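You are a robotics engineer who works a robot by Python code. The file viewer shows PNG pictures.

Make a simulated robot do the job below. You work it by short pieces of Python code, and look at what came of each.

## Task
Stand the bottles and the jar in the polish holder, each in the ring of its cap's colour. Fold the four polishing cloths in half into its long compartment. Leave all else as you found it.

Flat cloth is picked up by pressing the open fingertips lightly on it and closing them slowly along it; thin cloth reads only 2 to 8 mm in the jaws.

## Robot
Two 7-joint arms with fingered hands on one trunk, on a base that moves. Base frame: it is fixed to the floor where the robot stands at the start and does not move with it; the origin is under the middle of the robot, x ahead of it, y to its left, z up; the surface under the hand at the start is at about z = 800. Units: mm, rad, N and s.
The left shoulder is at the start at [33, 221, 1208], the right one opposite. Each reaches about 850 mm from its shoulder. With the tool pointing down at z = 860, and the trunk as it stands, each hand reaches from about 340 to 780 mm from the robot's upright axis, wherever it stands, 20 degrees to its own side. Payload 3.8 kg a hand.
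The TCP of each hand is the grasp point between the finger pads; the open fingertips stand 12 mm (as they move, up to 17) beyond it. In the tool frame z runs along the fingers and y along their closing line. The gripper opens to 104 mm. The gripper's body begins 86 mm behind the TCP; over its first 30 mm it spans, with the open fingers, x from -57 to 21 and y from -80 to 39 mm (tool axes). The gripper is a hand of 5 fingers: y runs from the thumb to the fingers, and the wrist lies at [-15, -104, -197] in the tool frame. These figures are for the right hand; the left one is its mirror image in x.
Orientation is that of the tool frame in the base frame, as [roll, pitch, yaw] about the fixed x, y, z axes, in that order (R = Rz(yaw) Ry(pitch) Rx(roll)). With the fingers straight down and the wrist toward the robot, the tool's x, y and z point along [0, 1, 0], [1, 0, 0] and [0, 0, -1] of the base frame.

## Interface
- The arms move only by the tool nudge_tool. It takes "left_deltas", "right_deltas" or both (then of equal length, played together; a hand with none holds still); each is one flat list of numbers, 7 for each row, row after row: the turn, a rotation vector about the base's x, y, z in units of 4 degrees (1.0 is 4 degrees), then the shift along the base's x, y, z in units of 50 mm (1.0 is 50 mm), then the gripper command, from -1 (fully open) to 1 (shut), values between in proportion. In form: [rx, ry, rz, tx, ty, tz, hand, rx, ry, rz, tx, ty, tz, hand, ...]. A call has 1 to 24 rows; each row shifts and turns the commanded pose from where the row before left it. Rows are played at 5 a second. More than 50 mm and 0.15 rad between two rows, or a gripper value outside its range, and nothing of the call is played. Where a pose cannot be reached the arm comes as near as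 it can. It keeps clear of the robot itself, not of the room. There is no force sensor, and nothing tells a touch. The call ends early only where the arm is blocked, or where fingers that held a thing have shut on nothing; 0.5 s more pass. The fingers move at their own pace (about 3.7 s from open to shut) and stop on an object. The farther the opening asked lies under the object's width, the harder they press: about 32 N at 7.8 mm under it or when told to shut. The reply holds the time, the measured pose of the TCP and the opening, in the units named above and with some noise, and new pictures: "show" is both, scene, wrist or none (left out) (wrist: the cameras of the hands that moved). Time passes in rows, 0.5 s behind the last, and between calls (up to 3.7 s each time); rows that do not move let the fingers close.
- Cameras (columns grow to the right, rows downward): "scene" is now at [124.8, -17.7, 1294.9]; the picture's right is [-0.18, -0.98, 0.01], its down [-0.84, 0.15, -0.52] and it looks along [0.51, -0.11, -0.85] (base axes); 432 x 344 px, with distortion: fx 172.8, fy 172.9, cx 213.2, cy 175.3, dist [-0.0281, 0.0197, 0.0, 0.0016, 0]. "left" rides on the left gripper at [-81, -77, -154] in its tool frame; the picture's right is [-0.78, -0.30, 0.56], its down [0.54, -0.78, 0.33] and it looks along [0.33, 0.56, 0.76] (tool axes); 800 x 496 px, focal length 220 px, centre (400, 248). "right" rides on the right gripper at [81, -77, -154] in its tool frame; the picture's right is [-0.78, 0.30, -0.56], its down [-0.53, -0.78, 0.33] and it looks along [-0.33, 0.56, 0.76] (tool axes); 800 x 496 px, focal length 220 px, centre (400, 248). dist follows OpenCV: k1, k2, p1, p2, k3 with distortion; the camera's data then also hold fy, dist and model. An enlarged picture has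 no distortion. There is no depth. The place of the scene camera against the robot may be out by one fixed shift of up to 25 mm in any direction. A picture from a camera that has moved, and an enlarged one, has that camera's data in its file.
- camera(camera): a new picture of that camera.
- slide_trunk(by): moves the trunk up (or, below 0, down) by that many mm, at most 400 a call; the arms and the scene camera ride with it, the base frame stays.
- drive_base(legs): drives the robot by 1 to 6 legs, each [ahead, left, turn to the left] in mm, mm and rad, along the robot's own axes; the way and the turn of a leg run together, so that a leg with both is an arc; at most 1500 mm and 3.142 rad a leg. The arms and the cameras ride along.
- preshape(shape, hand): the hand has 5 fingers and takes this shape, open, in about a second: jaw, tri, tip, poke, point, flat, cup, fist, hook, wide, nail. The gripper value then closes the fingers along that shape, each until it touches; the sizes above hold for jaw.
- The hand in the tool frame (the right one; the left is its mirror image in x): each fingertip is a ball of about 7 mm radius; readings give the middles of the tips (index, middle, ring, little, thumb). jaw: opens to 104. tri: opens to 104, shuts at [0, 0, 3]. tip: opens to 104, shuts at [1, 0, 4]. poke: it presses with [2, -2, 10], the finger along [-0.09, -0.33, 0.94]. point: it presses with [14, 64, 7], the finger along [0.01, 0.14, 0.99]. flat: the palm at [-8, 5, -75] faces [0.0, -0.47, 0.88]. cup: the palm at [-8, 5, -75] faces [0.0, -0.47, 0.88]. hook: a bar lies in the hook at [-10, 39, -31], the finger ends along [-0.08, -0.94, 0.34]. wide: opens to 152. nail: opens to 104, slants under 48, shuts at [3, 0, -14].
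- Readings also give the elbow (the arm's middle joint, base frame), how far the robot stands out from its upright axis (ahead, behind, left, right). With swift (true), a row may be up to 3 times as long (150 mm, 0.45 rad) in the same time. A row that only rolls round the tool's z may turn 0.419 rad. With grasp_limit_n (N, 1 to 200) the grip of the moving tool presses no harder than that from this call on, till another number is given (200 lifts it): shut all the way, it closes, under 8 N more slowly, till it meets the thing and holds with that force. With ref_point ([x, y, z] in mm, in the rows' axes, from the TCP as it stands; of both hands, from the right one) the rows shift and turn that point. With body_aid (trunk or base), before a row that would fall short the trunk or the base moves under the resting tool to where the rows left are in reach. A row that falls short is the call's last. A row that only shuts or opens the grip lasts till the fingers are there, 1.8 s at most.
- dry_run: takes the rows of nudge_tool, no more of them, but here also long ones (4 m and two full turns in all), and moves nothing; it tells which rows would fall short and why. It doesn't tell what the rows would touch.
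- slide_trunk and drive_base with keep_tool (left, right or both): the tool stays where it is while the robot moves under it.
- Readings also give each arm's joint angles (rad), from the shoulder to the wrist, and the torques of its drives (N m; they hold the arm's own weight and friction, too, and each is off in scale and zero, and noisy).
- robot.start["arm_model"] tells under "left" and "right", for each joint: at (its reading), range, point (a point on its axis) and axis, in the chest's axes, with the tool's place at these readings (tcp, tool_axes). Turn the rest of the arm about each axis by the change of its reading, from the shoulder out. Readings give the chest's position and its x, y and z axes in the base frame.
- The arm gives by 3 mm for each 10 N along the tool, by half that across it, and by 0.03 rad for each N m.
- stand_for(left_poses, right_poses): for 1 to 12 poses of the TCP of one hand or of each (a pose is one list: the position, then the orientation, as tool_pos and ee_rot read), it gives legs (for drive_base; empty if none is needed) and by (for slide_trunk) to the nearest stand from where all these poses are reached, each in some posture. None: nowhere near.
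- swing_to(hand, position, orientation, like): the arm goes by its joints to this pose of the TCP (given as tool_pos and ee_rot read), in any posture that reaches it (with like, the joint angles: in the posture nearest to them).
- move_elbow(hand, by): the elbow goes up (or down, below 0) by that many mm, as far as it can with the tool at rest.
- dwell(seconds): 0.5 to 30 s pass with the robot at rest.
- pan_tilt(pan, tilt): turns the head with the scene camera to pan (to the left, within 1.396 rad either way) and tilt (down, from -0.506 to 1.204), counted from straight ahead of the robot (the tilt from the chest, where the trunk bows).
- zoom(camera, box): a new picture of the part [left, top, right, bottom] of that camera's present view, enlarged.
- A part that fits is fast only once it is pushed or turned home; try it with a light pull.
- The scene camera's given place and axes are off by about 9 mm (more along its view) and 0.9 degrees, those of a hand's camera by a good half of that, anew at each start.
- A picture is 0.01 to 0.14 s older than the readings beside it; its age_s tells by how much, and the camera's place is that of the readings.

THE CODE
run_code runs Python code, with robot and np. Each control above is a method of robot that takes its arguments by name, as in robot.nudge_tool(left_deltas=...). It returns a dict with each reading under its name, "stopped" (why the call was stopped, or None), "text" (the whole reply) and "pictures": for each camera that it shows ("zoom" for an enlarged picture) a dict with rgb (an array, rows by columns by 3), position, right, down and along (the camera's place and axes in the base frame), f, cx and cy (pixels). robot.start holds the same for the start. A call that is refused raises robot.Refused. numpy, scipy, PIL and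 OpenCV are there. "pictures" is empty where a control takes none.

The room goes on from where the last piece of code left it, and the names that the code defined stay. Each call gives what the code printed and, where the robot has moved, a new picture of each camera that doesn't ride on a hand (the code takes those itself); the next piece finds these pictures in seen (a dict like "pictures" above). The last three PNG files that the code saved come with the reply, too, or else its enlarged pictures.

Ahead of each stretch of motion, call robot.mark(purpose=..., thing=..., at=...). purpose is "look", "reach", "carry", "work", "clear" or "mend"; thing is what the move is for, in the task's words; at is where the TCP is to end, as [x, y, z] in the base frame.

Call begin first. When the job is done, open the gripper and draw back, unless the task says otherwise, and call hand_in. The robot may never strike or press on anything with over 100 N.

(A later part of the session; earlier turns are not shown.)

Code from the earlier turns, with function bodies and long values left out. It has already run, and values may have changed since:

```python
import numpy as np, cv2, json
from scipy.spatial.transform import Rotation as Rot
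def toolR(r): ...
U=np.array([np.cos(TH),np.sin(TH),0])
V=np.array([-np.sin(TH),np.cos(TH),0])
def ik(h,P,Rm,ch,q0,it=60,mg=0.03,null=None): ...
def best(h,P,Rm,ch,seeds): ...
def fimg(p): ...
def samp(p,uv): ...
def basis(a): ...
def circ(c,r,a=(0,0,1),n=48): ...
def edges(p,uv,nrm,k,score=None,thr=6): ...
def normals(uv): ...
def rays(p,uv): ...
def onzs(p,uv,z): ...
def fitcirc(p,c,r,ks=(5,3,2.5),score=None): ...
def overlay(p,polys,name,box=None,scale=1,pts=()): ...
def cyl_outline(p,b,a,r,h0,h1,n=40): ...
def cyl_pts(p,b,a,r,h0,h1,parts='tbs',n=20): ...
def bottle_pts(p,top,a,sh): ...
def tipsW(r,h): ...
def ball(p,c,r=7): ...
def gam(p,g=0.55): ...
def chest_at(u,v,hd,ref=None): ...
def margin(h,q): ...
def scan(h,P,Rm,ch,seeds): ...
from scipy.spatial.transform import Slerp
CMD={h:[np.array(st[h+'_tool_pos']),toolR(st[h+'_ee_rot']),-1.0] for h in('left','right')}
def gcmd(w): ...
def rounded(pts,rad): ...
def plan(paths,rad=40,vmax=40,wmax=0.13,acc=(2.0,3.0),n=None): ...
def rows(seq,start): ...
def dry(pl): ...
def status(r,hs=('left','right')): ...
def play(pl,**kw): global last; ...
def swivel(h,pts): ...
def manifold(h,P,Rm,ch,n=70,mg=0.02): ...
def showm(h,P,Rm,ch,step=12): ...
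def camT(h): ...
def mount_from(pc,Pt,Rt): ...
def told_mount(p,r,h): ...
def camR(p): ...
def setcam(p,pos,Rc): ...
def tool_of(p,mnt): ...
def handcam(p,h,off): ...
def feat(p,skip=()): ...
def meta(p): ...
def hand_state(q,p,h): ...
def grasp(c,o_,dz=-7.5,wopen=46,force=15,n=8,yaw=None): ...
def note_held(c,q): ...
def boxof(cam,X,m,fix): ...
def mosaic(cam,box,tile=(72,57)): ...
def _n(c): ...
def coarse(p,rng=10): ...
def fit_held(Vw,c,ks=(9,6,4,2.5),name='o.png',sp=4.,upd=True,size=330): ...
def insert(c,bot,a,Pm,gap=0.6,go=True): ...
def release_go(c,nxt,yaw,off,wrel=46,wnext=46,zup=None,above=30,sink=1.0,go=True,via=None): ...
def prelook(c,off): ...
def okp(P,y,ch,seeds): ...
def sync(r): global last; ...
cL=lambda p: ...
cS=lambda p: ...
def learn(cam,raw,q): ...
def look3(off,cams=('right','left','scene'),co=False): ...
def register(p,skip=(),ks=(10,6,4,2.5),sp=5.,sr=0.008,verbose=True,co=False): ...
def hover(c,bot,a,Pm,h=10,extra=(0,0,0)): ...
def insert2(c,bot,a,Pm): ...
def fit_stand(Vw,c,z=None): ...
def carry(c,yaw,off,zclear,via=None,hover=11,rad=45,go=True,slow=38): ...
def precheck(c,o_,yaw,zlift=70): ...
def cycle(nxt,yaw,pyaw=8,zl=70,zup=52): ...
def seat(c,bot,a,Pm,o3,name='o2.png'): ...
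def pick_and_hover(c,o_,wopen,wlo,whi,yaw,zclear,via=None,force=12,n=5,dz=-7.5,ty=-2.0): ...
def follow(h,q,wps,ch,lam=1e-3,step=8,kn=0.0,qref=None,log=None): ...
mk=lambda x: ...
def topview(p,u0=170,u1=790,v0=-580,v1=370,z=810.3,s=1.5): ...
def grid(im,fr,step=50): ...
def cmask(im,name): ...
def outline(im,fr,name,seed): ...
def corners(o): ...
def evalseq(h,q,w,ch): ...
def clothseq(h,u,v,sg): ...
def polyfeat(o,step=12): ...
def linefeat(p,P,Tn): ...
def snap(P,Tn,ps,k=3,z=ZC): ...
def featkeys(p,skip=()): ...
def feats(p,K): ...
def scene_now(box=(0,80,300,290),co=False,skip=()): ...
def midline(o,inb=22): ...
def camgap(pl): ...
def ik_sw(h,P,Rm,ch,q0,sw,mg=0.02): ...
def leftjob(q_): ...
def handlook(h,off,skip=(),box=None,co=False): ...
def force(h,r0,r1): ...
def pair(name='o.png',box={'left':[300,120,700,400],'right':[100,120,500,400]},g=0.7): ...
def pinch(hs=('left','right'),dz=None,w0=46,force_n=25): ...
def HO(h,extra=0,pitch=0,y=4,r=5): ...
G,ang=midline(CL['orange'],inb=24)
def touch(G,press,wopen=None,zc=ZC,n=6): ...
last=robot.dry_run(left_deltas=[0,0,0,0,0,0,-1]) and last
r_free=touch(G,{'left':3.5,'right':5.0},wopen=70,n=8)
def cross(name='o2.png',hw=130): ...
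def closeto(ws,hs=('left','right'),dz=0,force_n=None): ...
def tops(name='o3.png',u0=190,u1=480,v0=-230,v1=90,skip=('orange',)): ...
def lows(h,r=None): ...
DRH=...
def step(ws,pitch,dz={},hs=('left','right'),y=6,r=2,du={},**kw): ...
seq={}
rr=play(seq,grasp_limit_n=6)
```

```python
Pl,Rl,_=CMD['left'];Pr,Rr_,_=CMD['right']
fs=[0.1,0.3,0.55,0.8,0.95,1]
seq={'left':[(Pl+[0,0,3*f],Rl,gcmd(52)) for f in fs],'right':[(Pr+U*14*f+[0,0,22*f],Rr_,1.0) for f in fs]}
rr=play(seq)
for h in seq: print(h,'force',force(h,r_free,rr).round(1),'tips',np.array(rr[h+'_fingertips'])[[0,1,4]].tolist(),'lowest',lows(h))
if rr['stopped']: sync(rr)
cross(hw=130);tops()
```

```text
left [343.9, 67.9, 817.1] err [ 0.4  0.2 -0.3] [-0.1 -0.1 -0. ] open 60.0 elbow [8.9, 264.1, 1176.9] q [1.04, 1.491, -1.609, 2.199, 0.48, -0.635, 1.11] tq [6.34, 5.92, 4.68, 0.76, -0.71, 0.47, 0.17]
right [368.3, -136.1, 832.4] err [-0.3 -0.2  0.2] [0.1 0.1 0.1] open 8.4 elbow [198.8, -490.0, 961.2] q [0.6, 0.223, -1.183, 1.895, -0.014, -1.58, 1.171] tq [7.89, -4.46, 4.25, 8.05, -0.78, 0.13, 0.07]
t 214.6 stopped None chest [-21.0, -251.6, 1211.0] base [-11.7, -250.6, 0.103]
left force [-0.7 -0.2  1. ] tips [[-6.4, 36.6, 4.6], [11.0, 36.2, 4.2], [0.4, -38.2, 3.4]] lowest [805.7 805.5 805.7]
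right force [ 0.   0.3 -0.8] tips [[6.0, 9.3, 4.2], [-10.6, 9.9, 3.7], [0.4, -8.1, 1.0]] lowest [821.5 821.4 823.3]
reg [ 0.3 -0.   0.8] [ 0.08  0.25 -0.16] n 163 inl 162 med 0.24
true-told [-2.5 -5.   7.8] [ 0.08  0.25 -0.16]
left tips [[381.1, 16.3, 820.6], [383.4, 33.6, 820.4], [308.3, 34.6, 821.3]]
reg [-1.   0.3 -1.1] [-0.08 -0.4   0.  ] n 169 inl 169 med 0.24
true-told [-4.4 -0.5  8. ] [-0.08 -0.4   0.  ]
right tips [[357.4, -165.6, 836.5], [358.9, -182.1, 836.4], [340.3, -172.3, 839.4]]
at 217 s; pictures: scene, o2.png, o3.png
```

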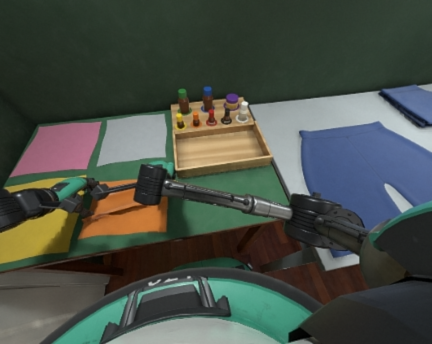

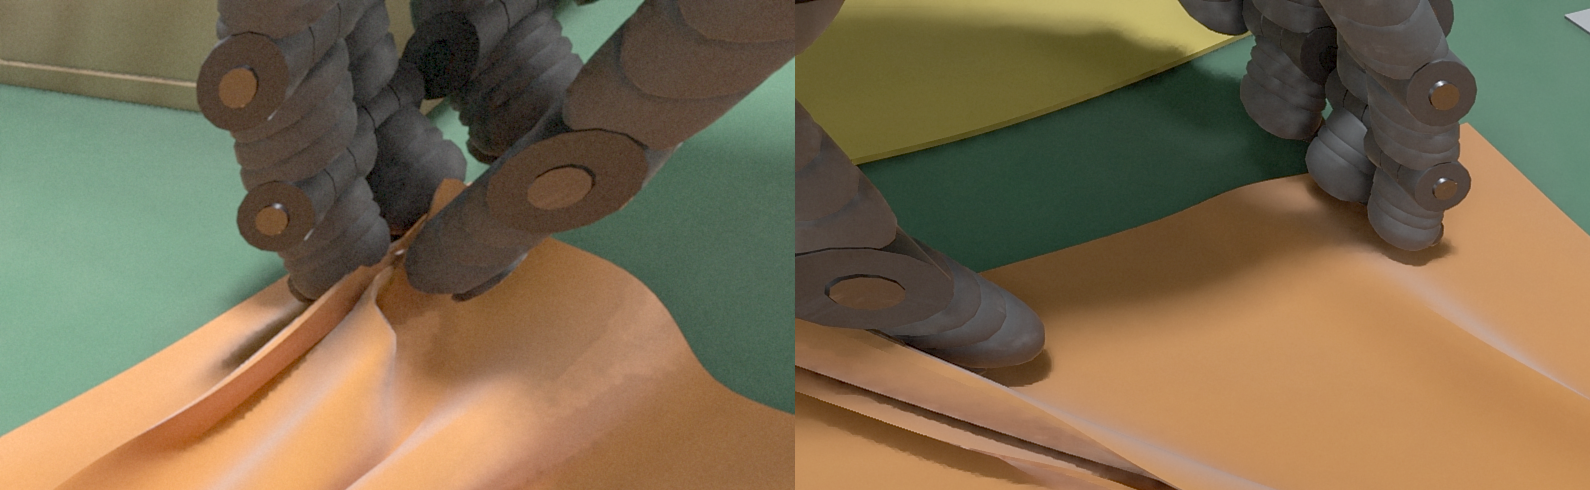

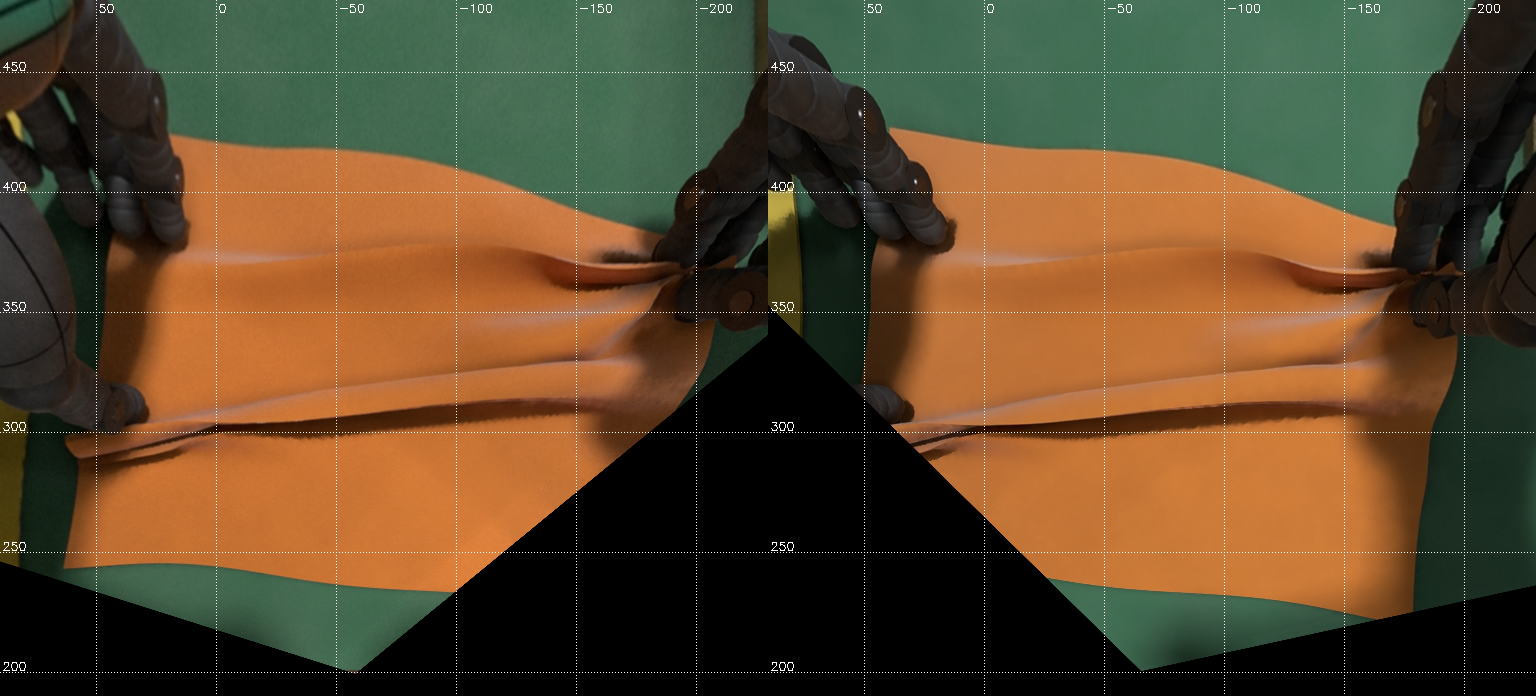

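```python
Pl,Rl,_=CMD['left'];Rn=HO('left',ang,0.6,y=6,r=1.5);P1=Pl-V*6+U*1+[0,0,1.0]
rr=play({'left':[(Pl+[0,0,1.0],Rl,gcmd(68)),(P1,Rn,gcmd(68)),(P1,Rn,gcmd(68))]});print(rr['left_fingertips'])
r_free=rr;dz=814.0-0.0-rr['left_tool_pos'][2]
seq={'left':[(P1+[0,0,dz*f],Rn,1.0) for f in[0.6,1]+[1]*10]}
rr=play(seq,grasp_limit_n=6)
h='left';print(h,'force',force(h,r_free,rr).round(1),'tips',np.array(rr[h+'_fingertips'])[[0,1,4]].tolist(),'lowest',lows(h))
if rr['stopped']: sync(rr)
cross(hw=130);tops()
```

```text
left [344.7, 62.5, 818.3] err [-0.4  0.7 -0.1] [-0.1 -0.   0.1] open 66.4 elbow [11.0, 262.9, 1175.0] q [1.035, 1.48, -1.607, 2.213, 0.445, -0.66, 1.138] tq [6.3, 5.38, 5.41, 1.08, -0.62, 0.47, 0.11]
t 219.7 stopped None chest [-21.0, -251.7, 1211.0] base [-11.7, -250.6, 0.103]
[[-6.4, 41.9, 3.7], [11.0, 40.8, 4.6], [26.5, 40.8, -0.4], [42.9, 43.2, -12.7], [0.0, -41.5, 2.9]]
left [345.1, 61.4, 814.7] err [ 0.  -0.4  0.6] [-0.1 -0.1 -0. ] open 0.0 elbow [13.0, 263.0, 1172.9] q [1.028, 1.471, -1.609, 2.204, 0.428, -0.656, 1.152] tq [4.92, 6.02, 4.08, 0.66, -0.47, 0.05, 0.07]
t 222.6 stopped None chest [-21.1, -251.8, 1211.0] base [-11.7, -250.6, 0.103]
left force [ 1.7 -0.9  1.9] tips [[-5.6, 2.1, 4.2], [11.1, 11.6, 4.6], [-0.1, -8.8, 2.4]] lowest [803.7 802.9 804.2]
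reg [0.7 0.1 0.6] [ 0.1   0.24 -0.14] n 162 inl 162 med 0.25
true-told [-2.1 -4.9  7.6] [ 0.1   0.24 -0.14]
left tips [[348.1, 16.0, 818.3], [360.1, 31.0, 817.5], [338.2, 23.2, 819.8]]
reg [-0.4 -1.1 -1.7] [ 0.05 -0.42  0.15] n 163 inl 162 med 0.19
true-told [-3.6 -1.4  7.3] [ 0.05 -0.42  0.15]
right tips [[358.1, -166.6, 835.7], [359.7, -183.2, 835.6], [341.1, -173.3, 838.6]]
at 223 s; pictures: scene, o2.png, o3.png
```

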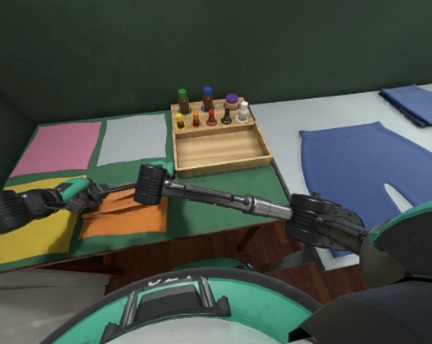

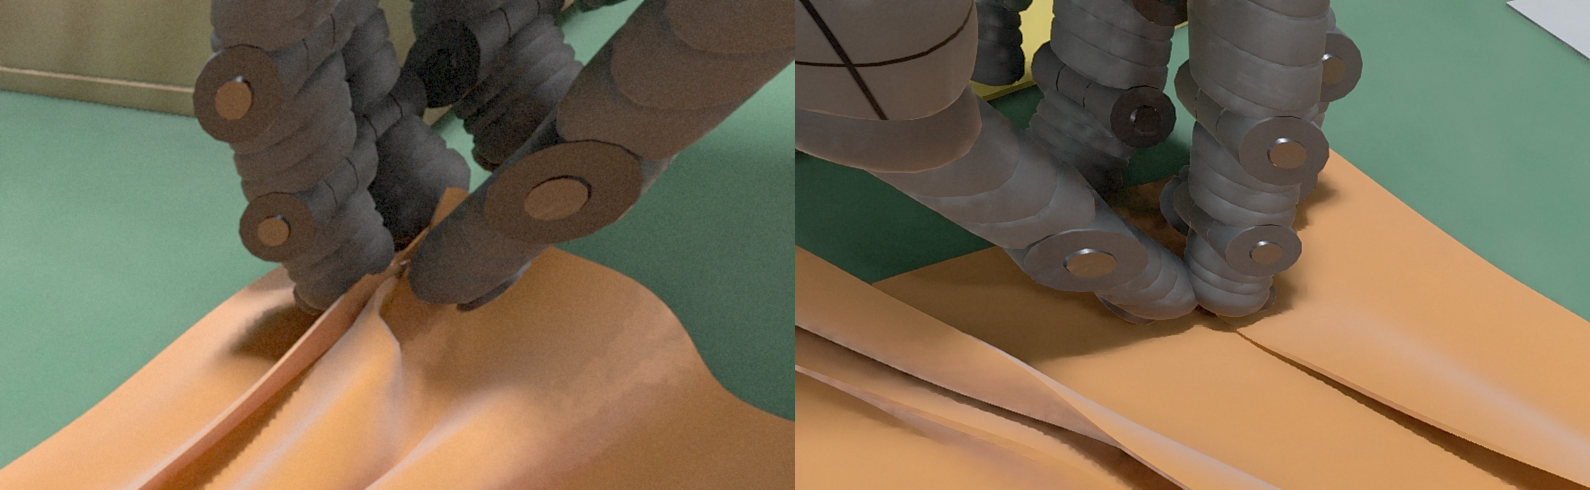

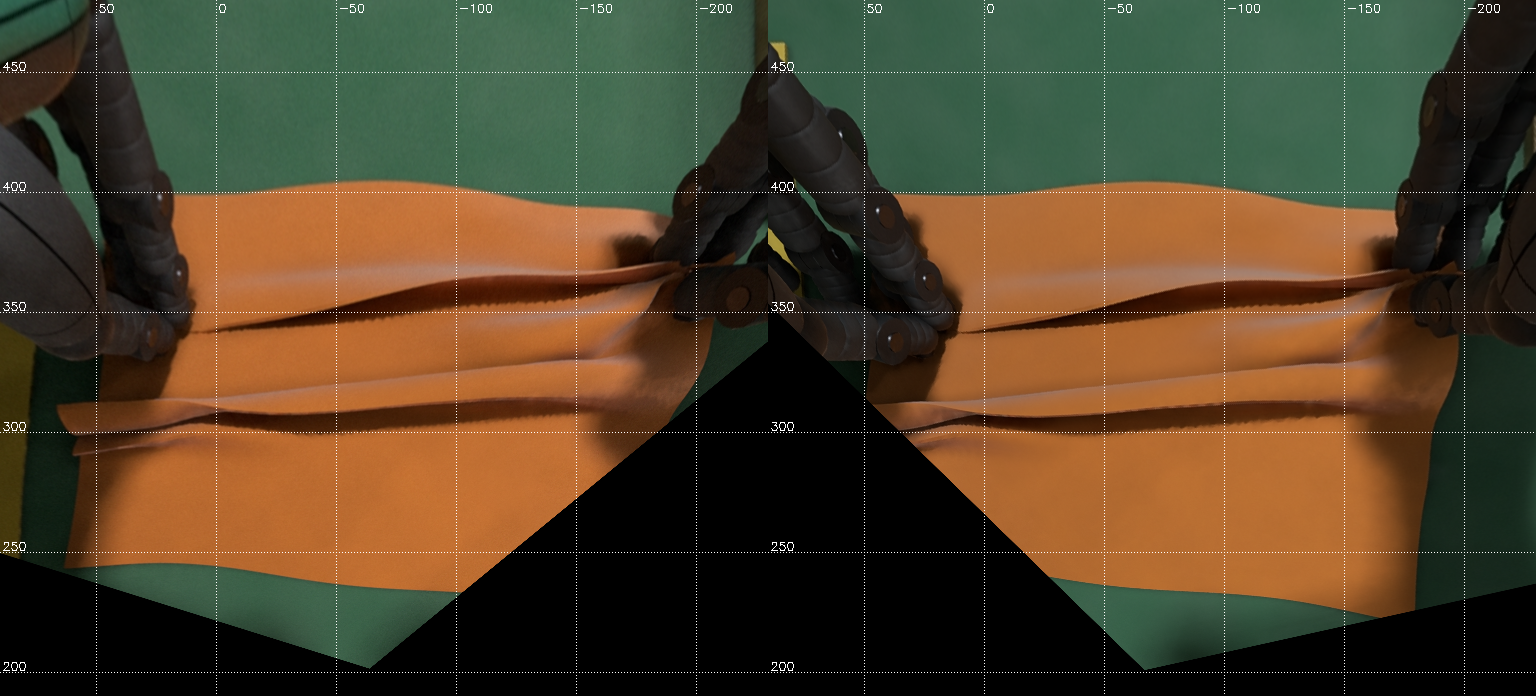

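```python
P1,Rn,_=CMD['left']
rr=play({'left':[(P1,Rn,gcmd(30))]})
h='left';print(h,'force',force(h,r_free,rr).round(1),'tips',np.array(rr[h+'_fingertips'])[[0,1,4]].tolist(),'lowest',lows(h))
cross(hw=110);tops()
```

```text
left [344.6, 61.7, 814.0] err [-0.5 -0.1 -0.1] [-0.1 -0.1 -0. ] open 35.6 elbow [13.0, 263.0, 1172.9] q [1.026, 1.471, -1.609, 2.204, 0.428, -0.656, 1.152] tq [6.2, 4.85, 4.52, 0.89, -0.74, 0.47, 0.08]
t 223.8 stopped None chest [-21.2, -251.7, 1211.0] base [-11.7, -250.6, 0.103]
left force [-1.6  0.4  3. ] tips [[-5.4, 24.0, 3.9], [10.3, 22.7, 2.8], [0.4, -25.7, 2.4]] lowest [803.4 804.1 803.4]
reg [0.4 0.  0.6] [ 0.12  0.25 -0.11] n 159 inl 158 med 0.23
true-told [-2.5 -4.8  7.7] [ 0.12  0.25 -0.11]
left tips [[369.0, 13.3, 818.2], [370.1, 29.0, 818.8], [320.8, 26.7, 818.9]]
reg [-0.6 -0.8 -1.6] [ 0.03 -0.43  0.14] n 165 inl 161 med 0.2
true-told [-3.8 -1.2  7.4] [ 0.03 -0.43  0.14]
right tips [[357.9, -166.4, 835.9], [359.4, -183.0, 835.8], [340.8, -173.1, 838.8]]
at 224 s; pictures: scene, o2.png, o3.png
```

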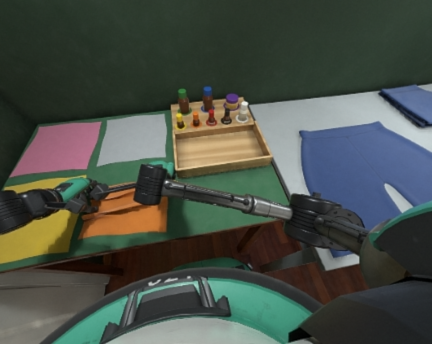

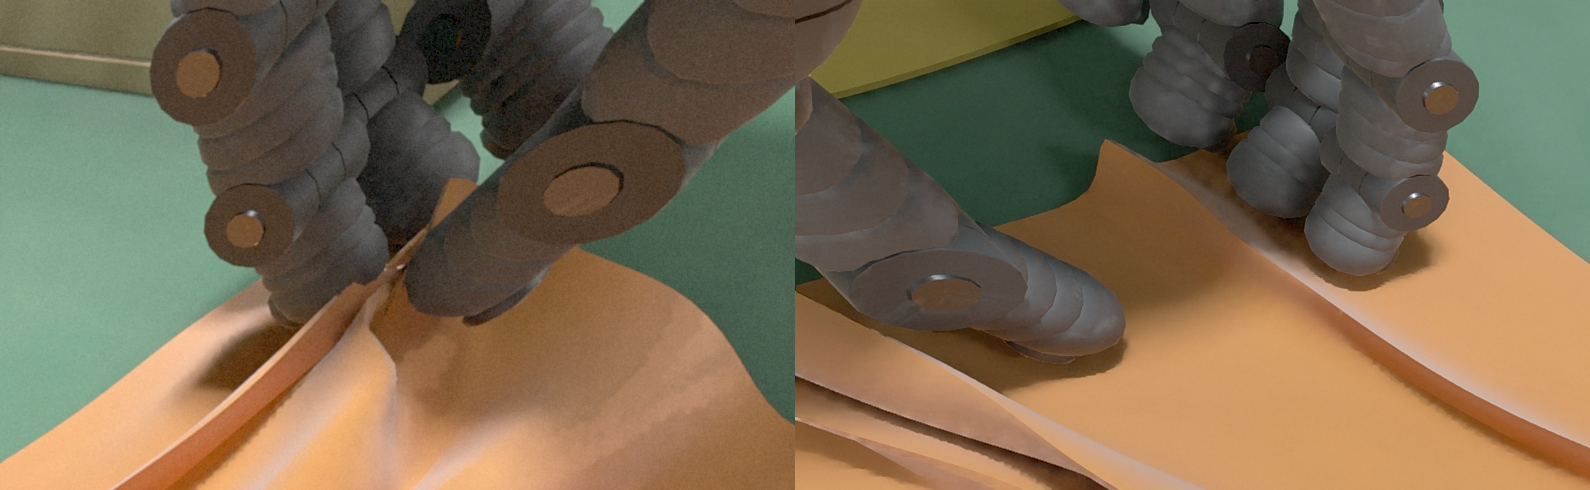

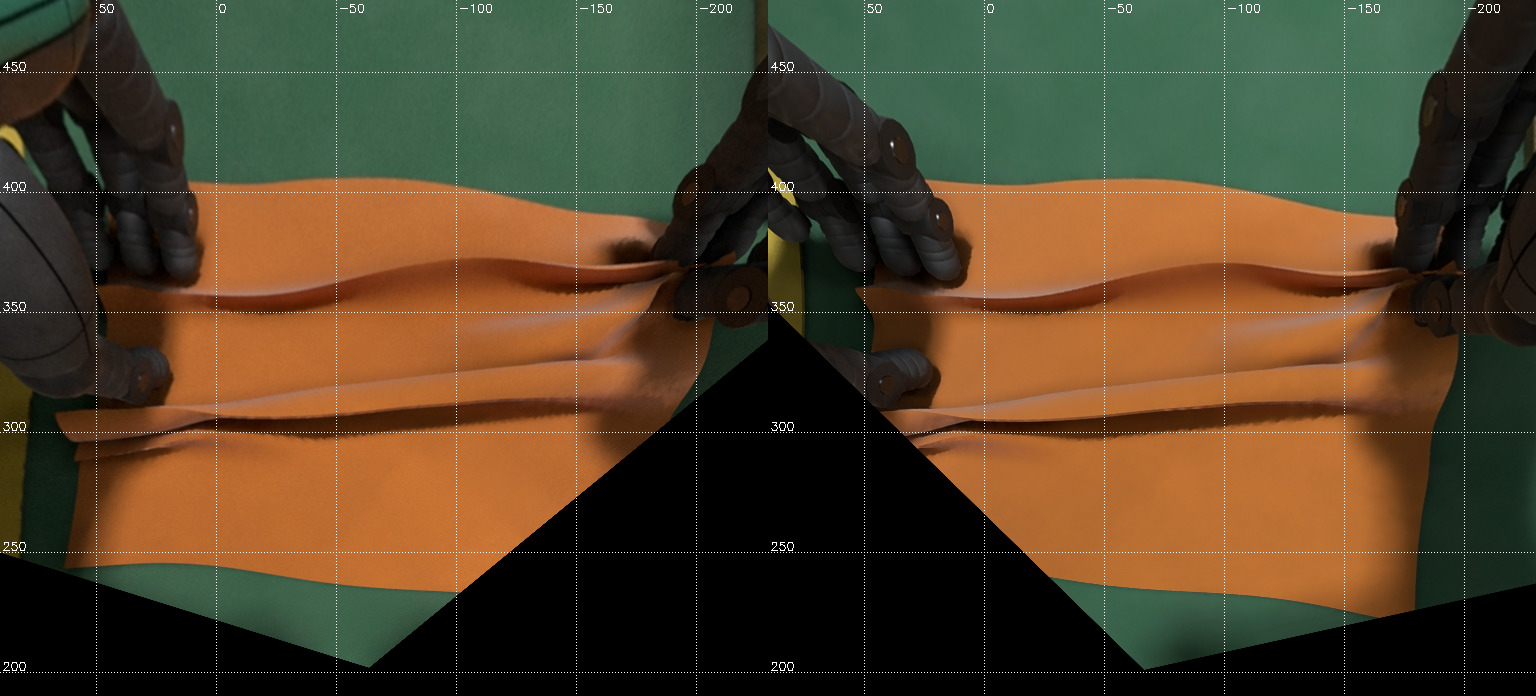

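```python
P1,Rn,_=CMD['left'];Rn2=HO('left',ang,1.5,y=6,r=1.5);sl=Slerp([0,1],Rot.from_matrix([Rn,Rn2]))
fs=[0.2,0.4,0.6,0.8,1,1,1,1,1]
rr=play({'left':[(P1+U*12*f,sl(f).as_matrix(),1.0) for f in fs]},grasp_limit_n=6)
h='left';print(h,'force',force(h,r_free,rr).round(1),'tips',np.array(rr[h+'_fingertips'])[[0,1,4]].tolist(),'lowest',lows(h))
if rr['stopped']: sync(rr)
cross(hw=110);tops()
```

```text
left [357.4, 62.9, 814.6] err [ 0.4 -0.1  0.5] [-0.1 -0.1 -0. ] open 0.0 elbow [19.0, 262.2, 1169.0] q [1.03, 1.447, -1.599, 2.171, 0.431, -0.646, 1.147] tq [5.38, 5.66, 4.24, 0.62, -0.46, 0.25, 0.11]
t 226.2 stopped None chest [-21.2, -251.7, 1211.0] base [-11.7, -250.6, 0.103]
left force [ 0.6 -0.3  2.3] tips [[-5.5, 1.8, 3.7], [10.6, 2.1, 4.2], [0.1, -11.7, 2.8]] lowest [804.1 803.2 803.5]
reg [0.3 0.2 0.7] [ 0.09  0.23 -0.15] n 162 inl 161 med 0.26
true-told [-2.5 -4.9  7.7] [ 0.09  0.23 -0.15]
left tips [[360.0, 16.5, 818.8], [362.8, 32.3, 817.9], [347.5, 24.1, 819.2]]
reg [-0.4 -1.4 -1.8] [ 0.08 -0.44  0.19] n 160 inl 159 med 0.17
true-told [-3.5 -1.6  7.2] [ 0.08 -0.44  0.19]
right tips [[358.1, -166.8, 835.6], [359.7, -183.3, 835.5], [341.0, -173.5, 838.4]]
at 226 s; pictures: scene, o2.png, o3.png
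```

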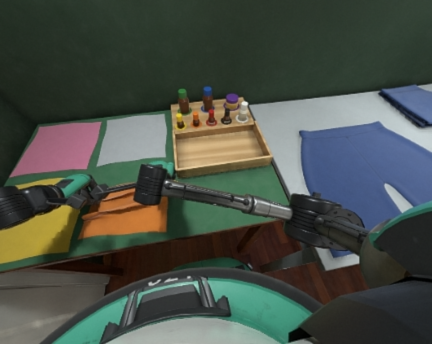

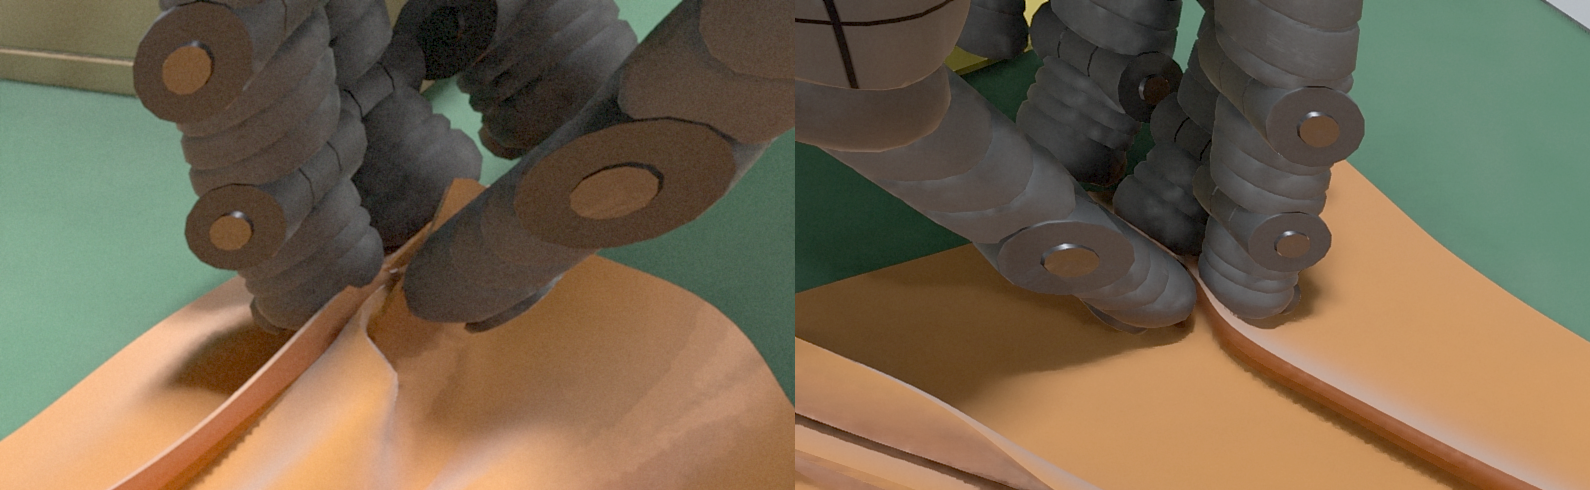

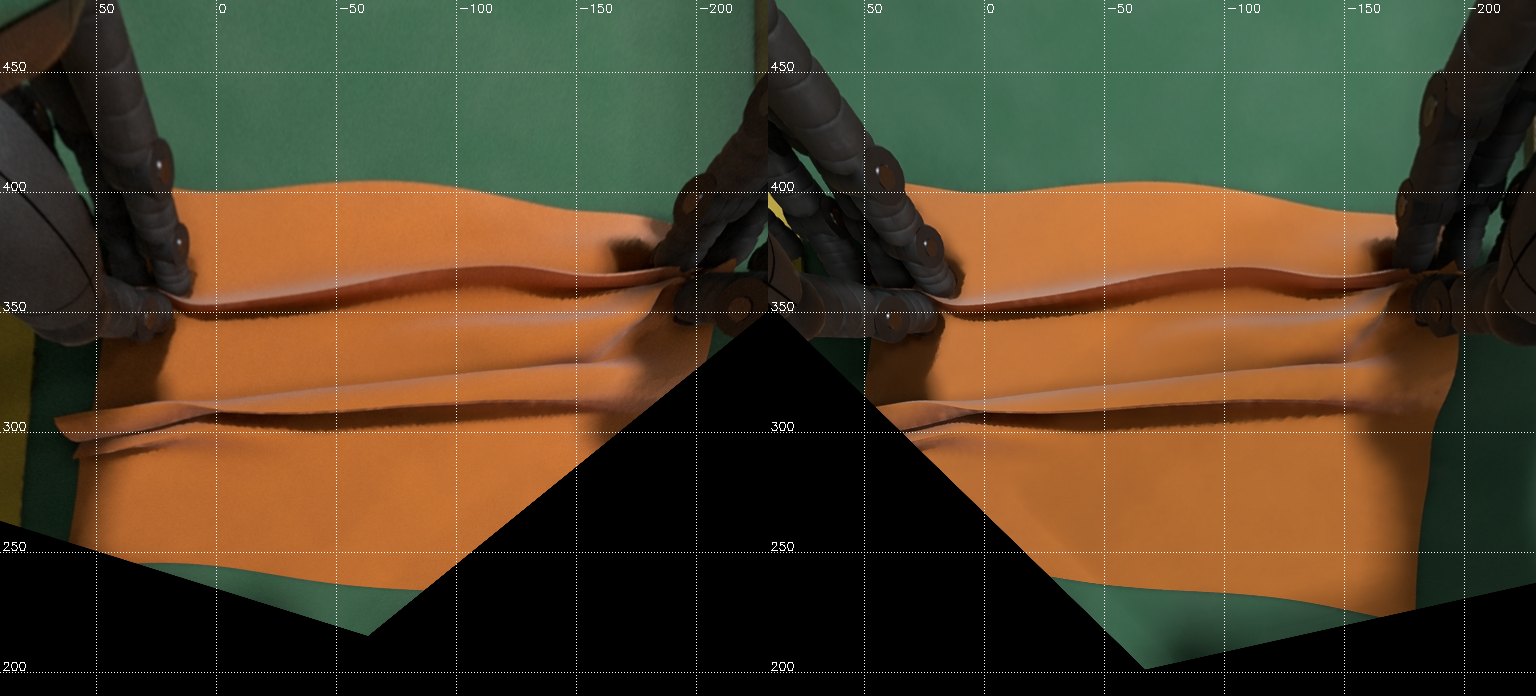

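```python
P1,Rn,_=CMD['left'];fs=[0.1,0.3,0.55,0.8,0.95,1]
rr=play({'left':[(P1+U*6*f+[0,0,22*f],Rn,1.0) for f in fs]})
h='left';print(h,'tips',np.array(rr[h+'_fingertips'])[[0,1,4]].tolist())
if rr['stopped']: sync(rr)
cross(hw=110);tops()
```

```text
left [362.8, 63.5, 835.4] err [-0.2 -0.1 -0.7] [-0.2 -0.1 -0. ] open 0.0 elbow [15.0, 262.8, 1176.1] q [1.063, 1.47, -1.569, 2.201, 0.525, -0.674, 1.079] tq [6.42, 5.73, 4.9, 0.86, -0.75, 0.45, 0.15]
t 227.8 stopped None chest [-21.0, -251.6, 1211.0] base [-11.7, -250.6, 0.103]
left tips [[-7.6, 1.6, 4.6], [10.6, -0.2, 4.1], [0.3, -11.0, 3.4]]
reg [0.3 0.1 0.3] [ 0.06  0.24 -0.13] n 171 inl 169 med 0.22
true-told [-2.6 -5.   7.2] [ 0.06  0.24 -0.13]
left tips [[364.8, 14.4, 838.3], [365.8, 32.6, 838.2], [353.5, 24.2, 838.9]]
reg [-0.4 -1.2 -1.7] [ 0.06 -0.44  0.17] n 163 inl 161 med 0.19
true-told [-3.6 -1.4  7.3] [ 0.06 -0.44  0.17]
right tips [[357.8, -166.4, 836.4], [359.7, -183.1, 835.5], [341.1, -173.3, 838.5]]
at 228 s; pictures: scene, o2.png, o3.png
```

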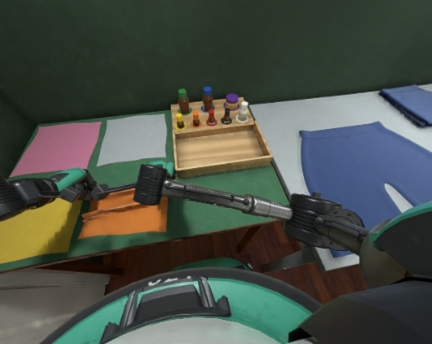

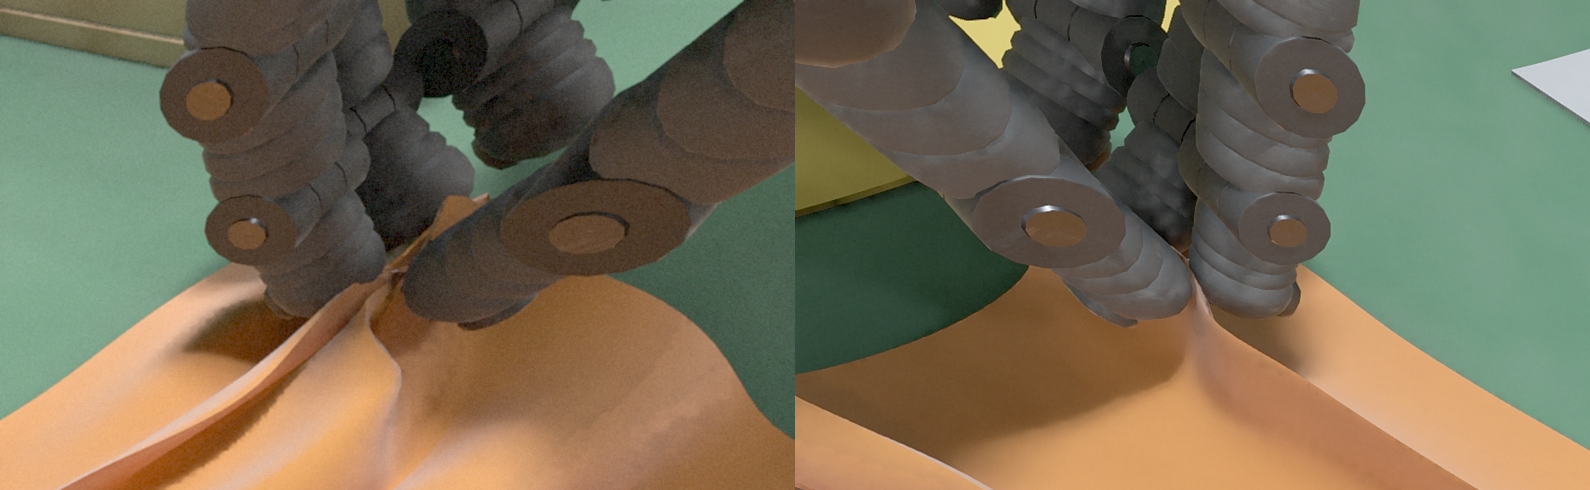

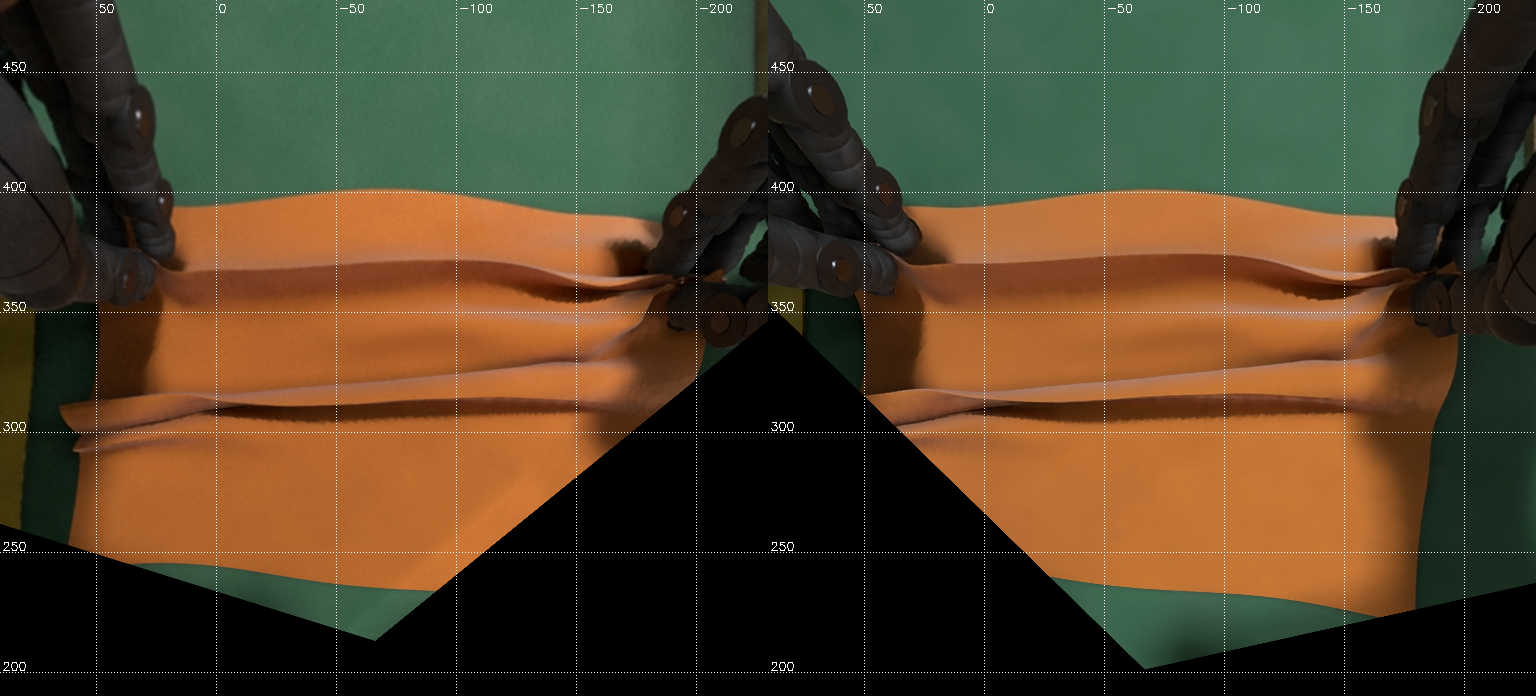

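```python
ZT={'left':803.5,'right':799.8}   # told height of the cloth's top at contact
def ztip(h,w,Rm):
    t=np.array([[6,w/2+7,4.2],[-11,w/2+7,3.9],[0,-w/2-7.5,3.0]])*([1,1,1] if h=='right' else [-1,1,1])
    return (t@(DRH[h]@Rm).T)[:,2]-[7,7,8]
robot.mark(purpose='mend',thing='orange polishing cloth',at=list(map(float,CMD['left'][0])))
seq={}
for h in('left','right'):
    P0,Rs,_=CMD[h];Rn=HO(h,0,-12,y=6,r=1.5);sl=Slerp([0,1],Rot.from_matrix([Rs,Rn]))
    Pa=np.r_[P0[:2]-U[:2]*8,ZT[h]+11.3+9];Pb=np.r_[P0[:2]-U[:2]*8,ZT[h]-ztip(h,44,Rn).min()+16]
    seq[h]=[(P0+(Pa-P0)*f,Rs,1.0) for f in(.4,.8,1)]+[(Pa,Rs,gcmd(44))]*3+[(Pa+(Pb-Pa)*f,sl(f).as_matrix(),gcmd(44)) for f in(.2,.5,.8,1)]
t=dry(seq);print(t.split('\n')[0],camgap(seq));assert t.startswith('every')
rr=play(seq)
if rr['stopped']: sync(rr)
cross(hw=130);tops()
```

```text
every row is in reach [58, 58, 58, 58, 58, 58, 56, 54, 51, 50]
left [354.9, 62.9, 836.0] err [-0.1  0.1 -0.7] [-0.1  0.  -0.3] open 42.8 elbow [41.0, 259.0, 1167.2] q [1.134, 1.379, -1.525, 2.126, 0.904, -0.904, 0.862] tq [7.57, 4.93, 5.0, 0.72, -0.68, 0.57, 0.17]
right [361.3, -136.1, 833.5] err [0.6 0.6 0.8] [ 0.2  0.2 -0. ] open 43.8 elbow [206.8, -472.9, 966.2] q [0.63, 0.166, -1.082, 1.815, 0.215, -1.662, 1.037] tq [7.93, -3.98, 4.23, 8.34, -0.52, 0.23, 0.06]
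t 231.2 stopped None chest [-20.9, -251.6, 1211.0] base [-11.7, -250.6, 0.103]
reg [ 0.1 -0.9  0.8] [ 0.06  0.3  -0.11] n 99 inl 94 med 0.17
true-told [-2.9 -5.8  7.9] [ 0.06  0.3  -0.11]
left tips [[382.5, 12.4, 834.2], [384.1, 29.1, 833.6], [326.6, 25.6, 847.1]]
reg [-1.3 -2.6 -0.4] [ 0.16 -0.36  0.46] n 67 inl 66 med 0.14
true-told [-4.2 -2.4  8.2] [ 0.16 -0.36  0.46]
right tips [[368.5, -164.9, 832.2], [369.5, -181.8, 831.2], [311.1, -177.4, 845.6]]
at 231 s; pictures: scene, o2.png, o3.png
```

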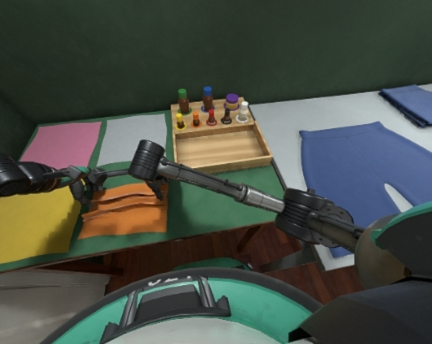

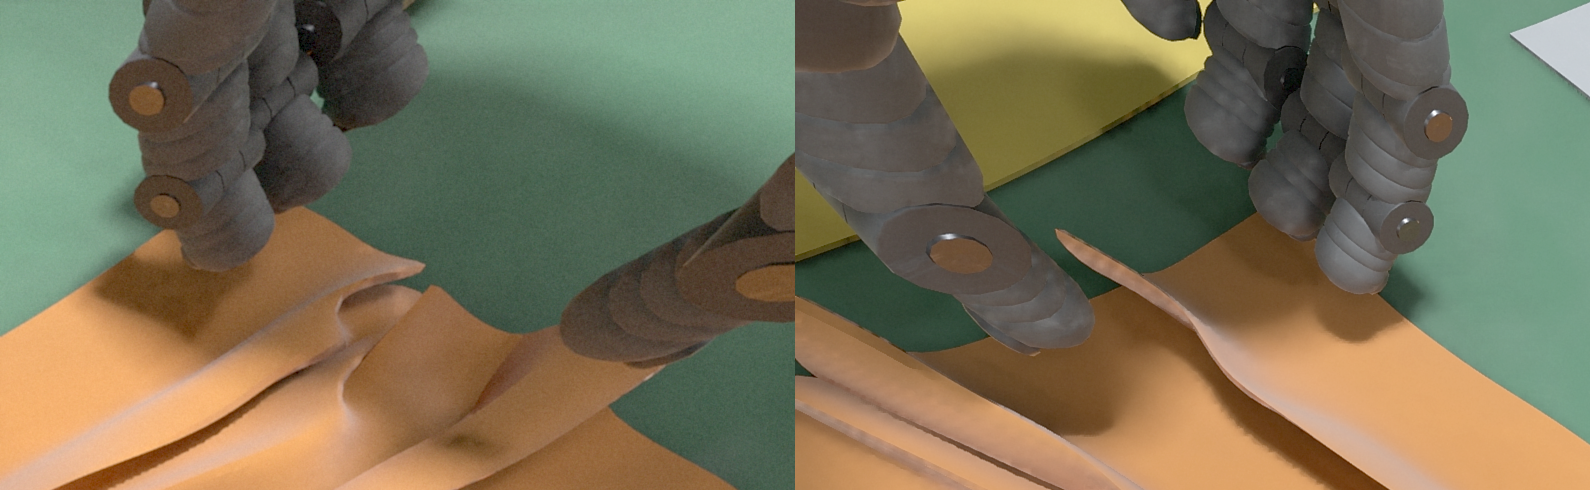

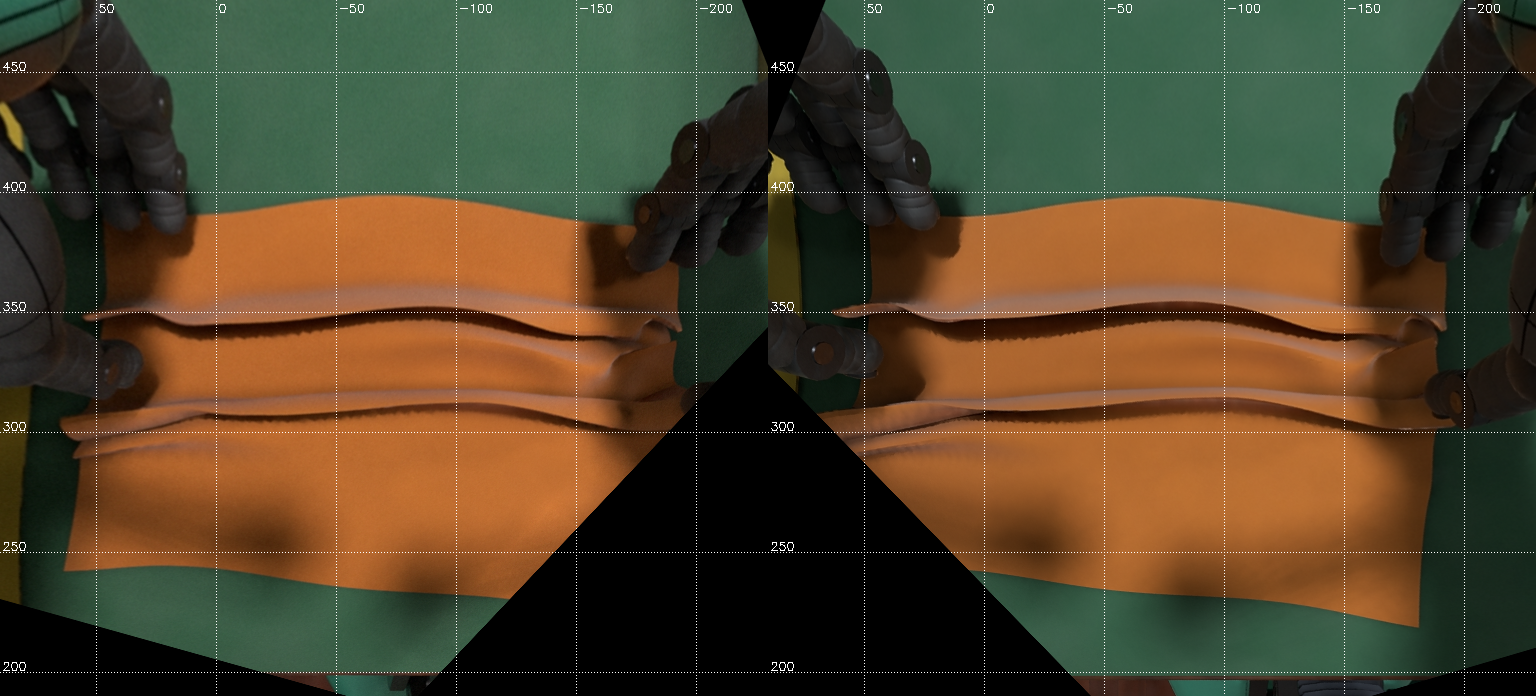

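```python
import inspect
tops()
```

```text
reg [ 0.2 -1.2  0.9] [ 0.1   0.32 -0.1 ] n 98 inl 94 med 0.16
true-told [-3.  -6.   8.1] [ 0.1   0.32 -0.1 ]
left tips [[382.5, 12.2, 834.3], [384.1, 28.9, 833.8], [326.5, 25.4, 847.3]]
reg [-1.3 -2.6 -0.4] [ 0.15 -0.36  0.46] n 67 inl 66 med 0.14
true-told [-4.2 -2.4  8.2] [ 0.15 -0.36  0.46]
right tips [[368.4, -164.9, 832.2], [369.5, -181.8, 831.2], [311.1, -177.3, 845.6]]
at 231 s; pictures: o3.png
```

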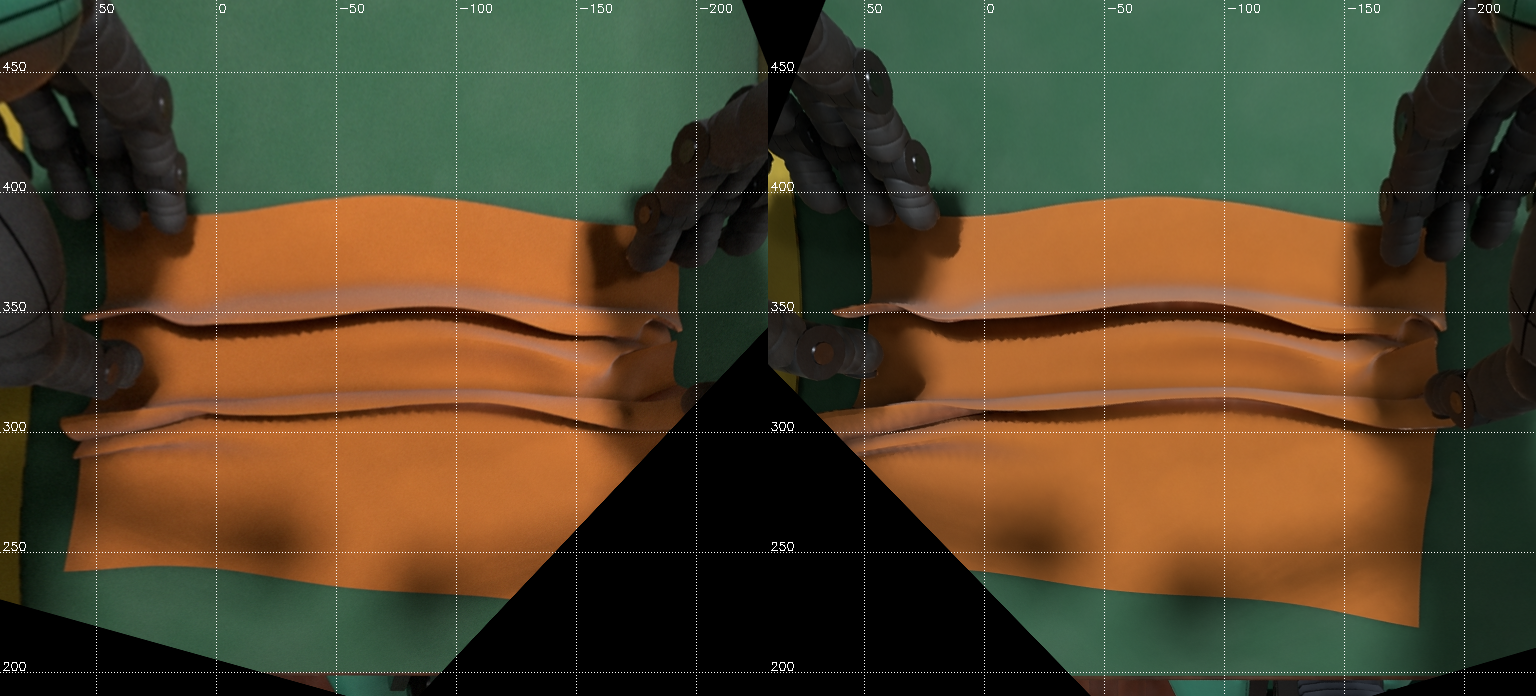

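```python
r_free=last
w={}
for h,du in(('left',-7),('right',1)):
    P0,Rs,g=CMD[h]
    z=ZT[h]-ztip(h,44,Rs).min()-1.2
    print(h,ztip(h,44,Rs),z,lows(h))
    P1=P0+U*du;P1[2]=z
    w[h]=[(P1+[0,0,6],Rs,g),(P1,Rs,g)]
pl=plan(w,rad=5,n=5);print(camgap(pl))
robot.mark(purpose='mend',thing='orange polishing cloth',at=[float(x) for x in w['right'][-1][0]])
r=play(pl)
for h in w: print(h,'force',force(h,r_free,r).round(1),lows(h))
cross()
```

```text
left [-17.10117048 -17.20769255  -4.68675549] 819.507692549951 [819.1 818.6 831.3]
right [-16.79728679 -16.93043019  -5.00185367] 815.5304301894456 [817.2 816.2 829.2]
[50, 49, 48, 48, 48]
left [348.7, 62.3, 820.3] err [0.6 0.2 0.8] [-0.  -0.3 -0.1] open 43.0 elbow [40.1, 259.0, 1163.8] q [1.1, 1.375, -1.541, 2.121, 0.846, -0.871, 0.897] tq [6.26, 4.42, 4.5, 1.34, -0.22, 0.42, 0.15]
right [362.3, -136.4, 816.4] err [0.7 0.2 0.9] [ 0.2 -0.1  0.1] open 43.8 elbow [203.1, -475.0, 963.0] q [0.613, 0.171, -1.094, 1.782, 0.195, -1.613, 1.04] tq [7.39, -3.88, 3.51, 7.55, -0.38, 0.08, 0.08]
t 232.6 stopped None chest [-21.3, -251.6, 1211.1] base [-11.7, -250.6, 0.103]
left force [2.3 1.  0. ] [803.6 803.1 815.4]
right force [ 0.3 -0.1  2. ] [800.8 799.6 811.9]
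at 233 s; pictures: scene, o2.png
```

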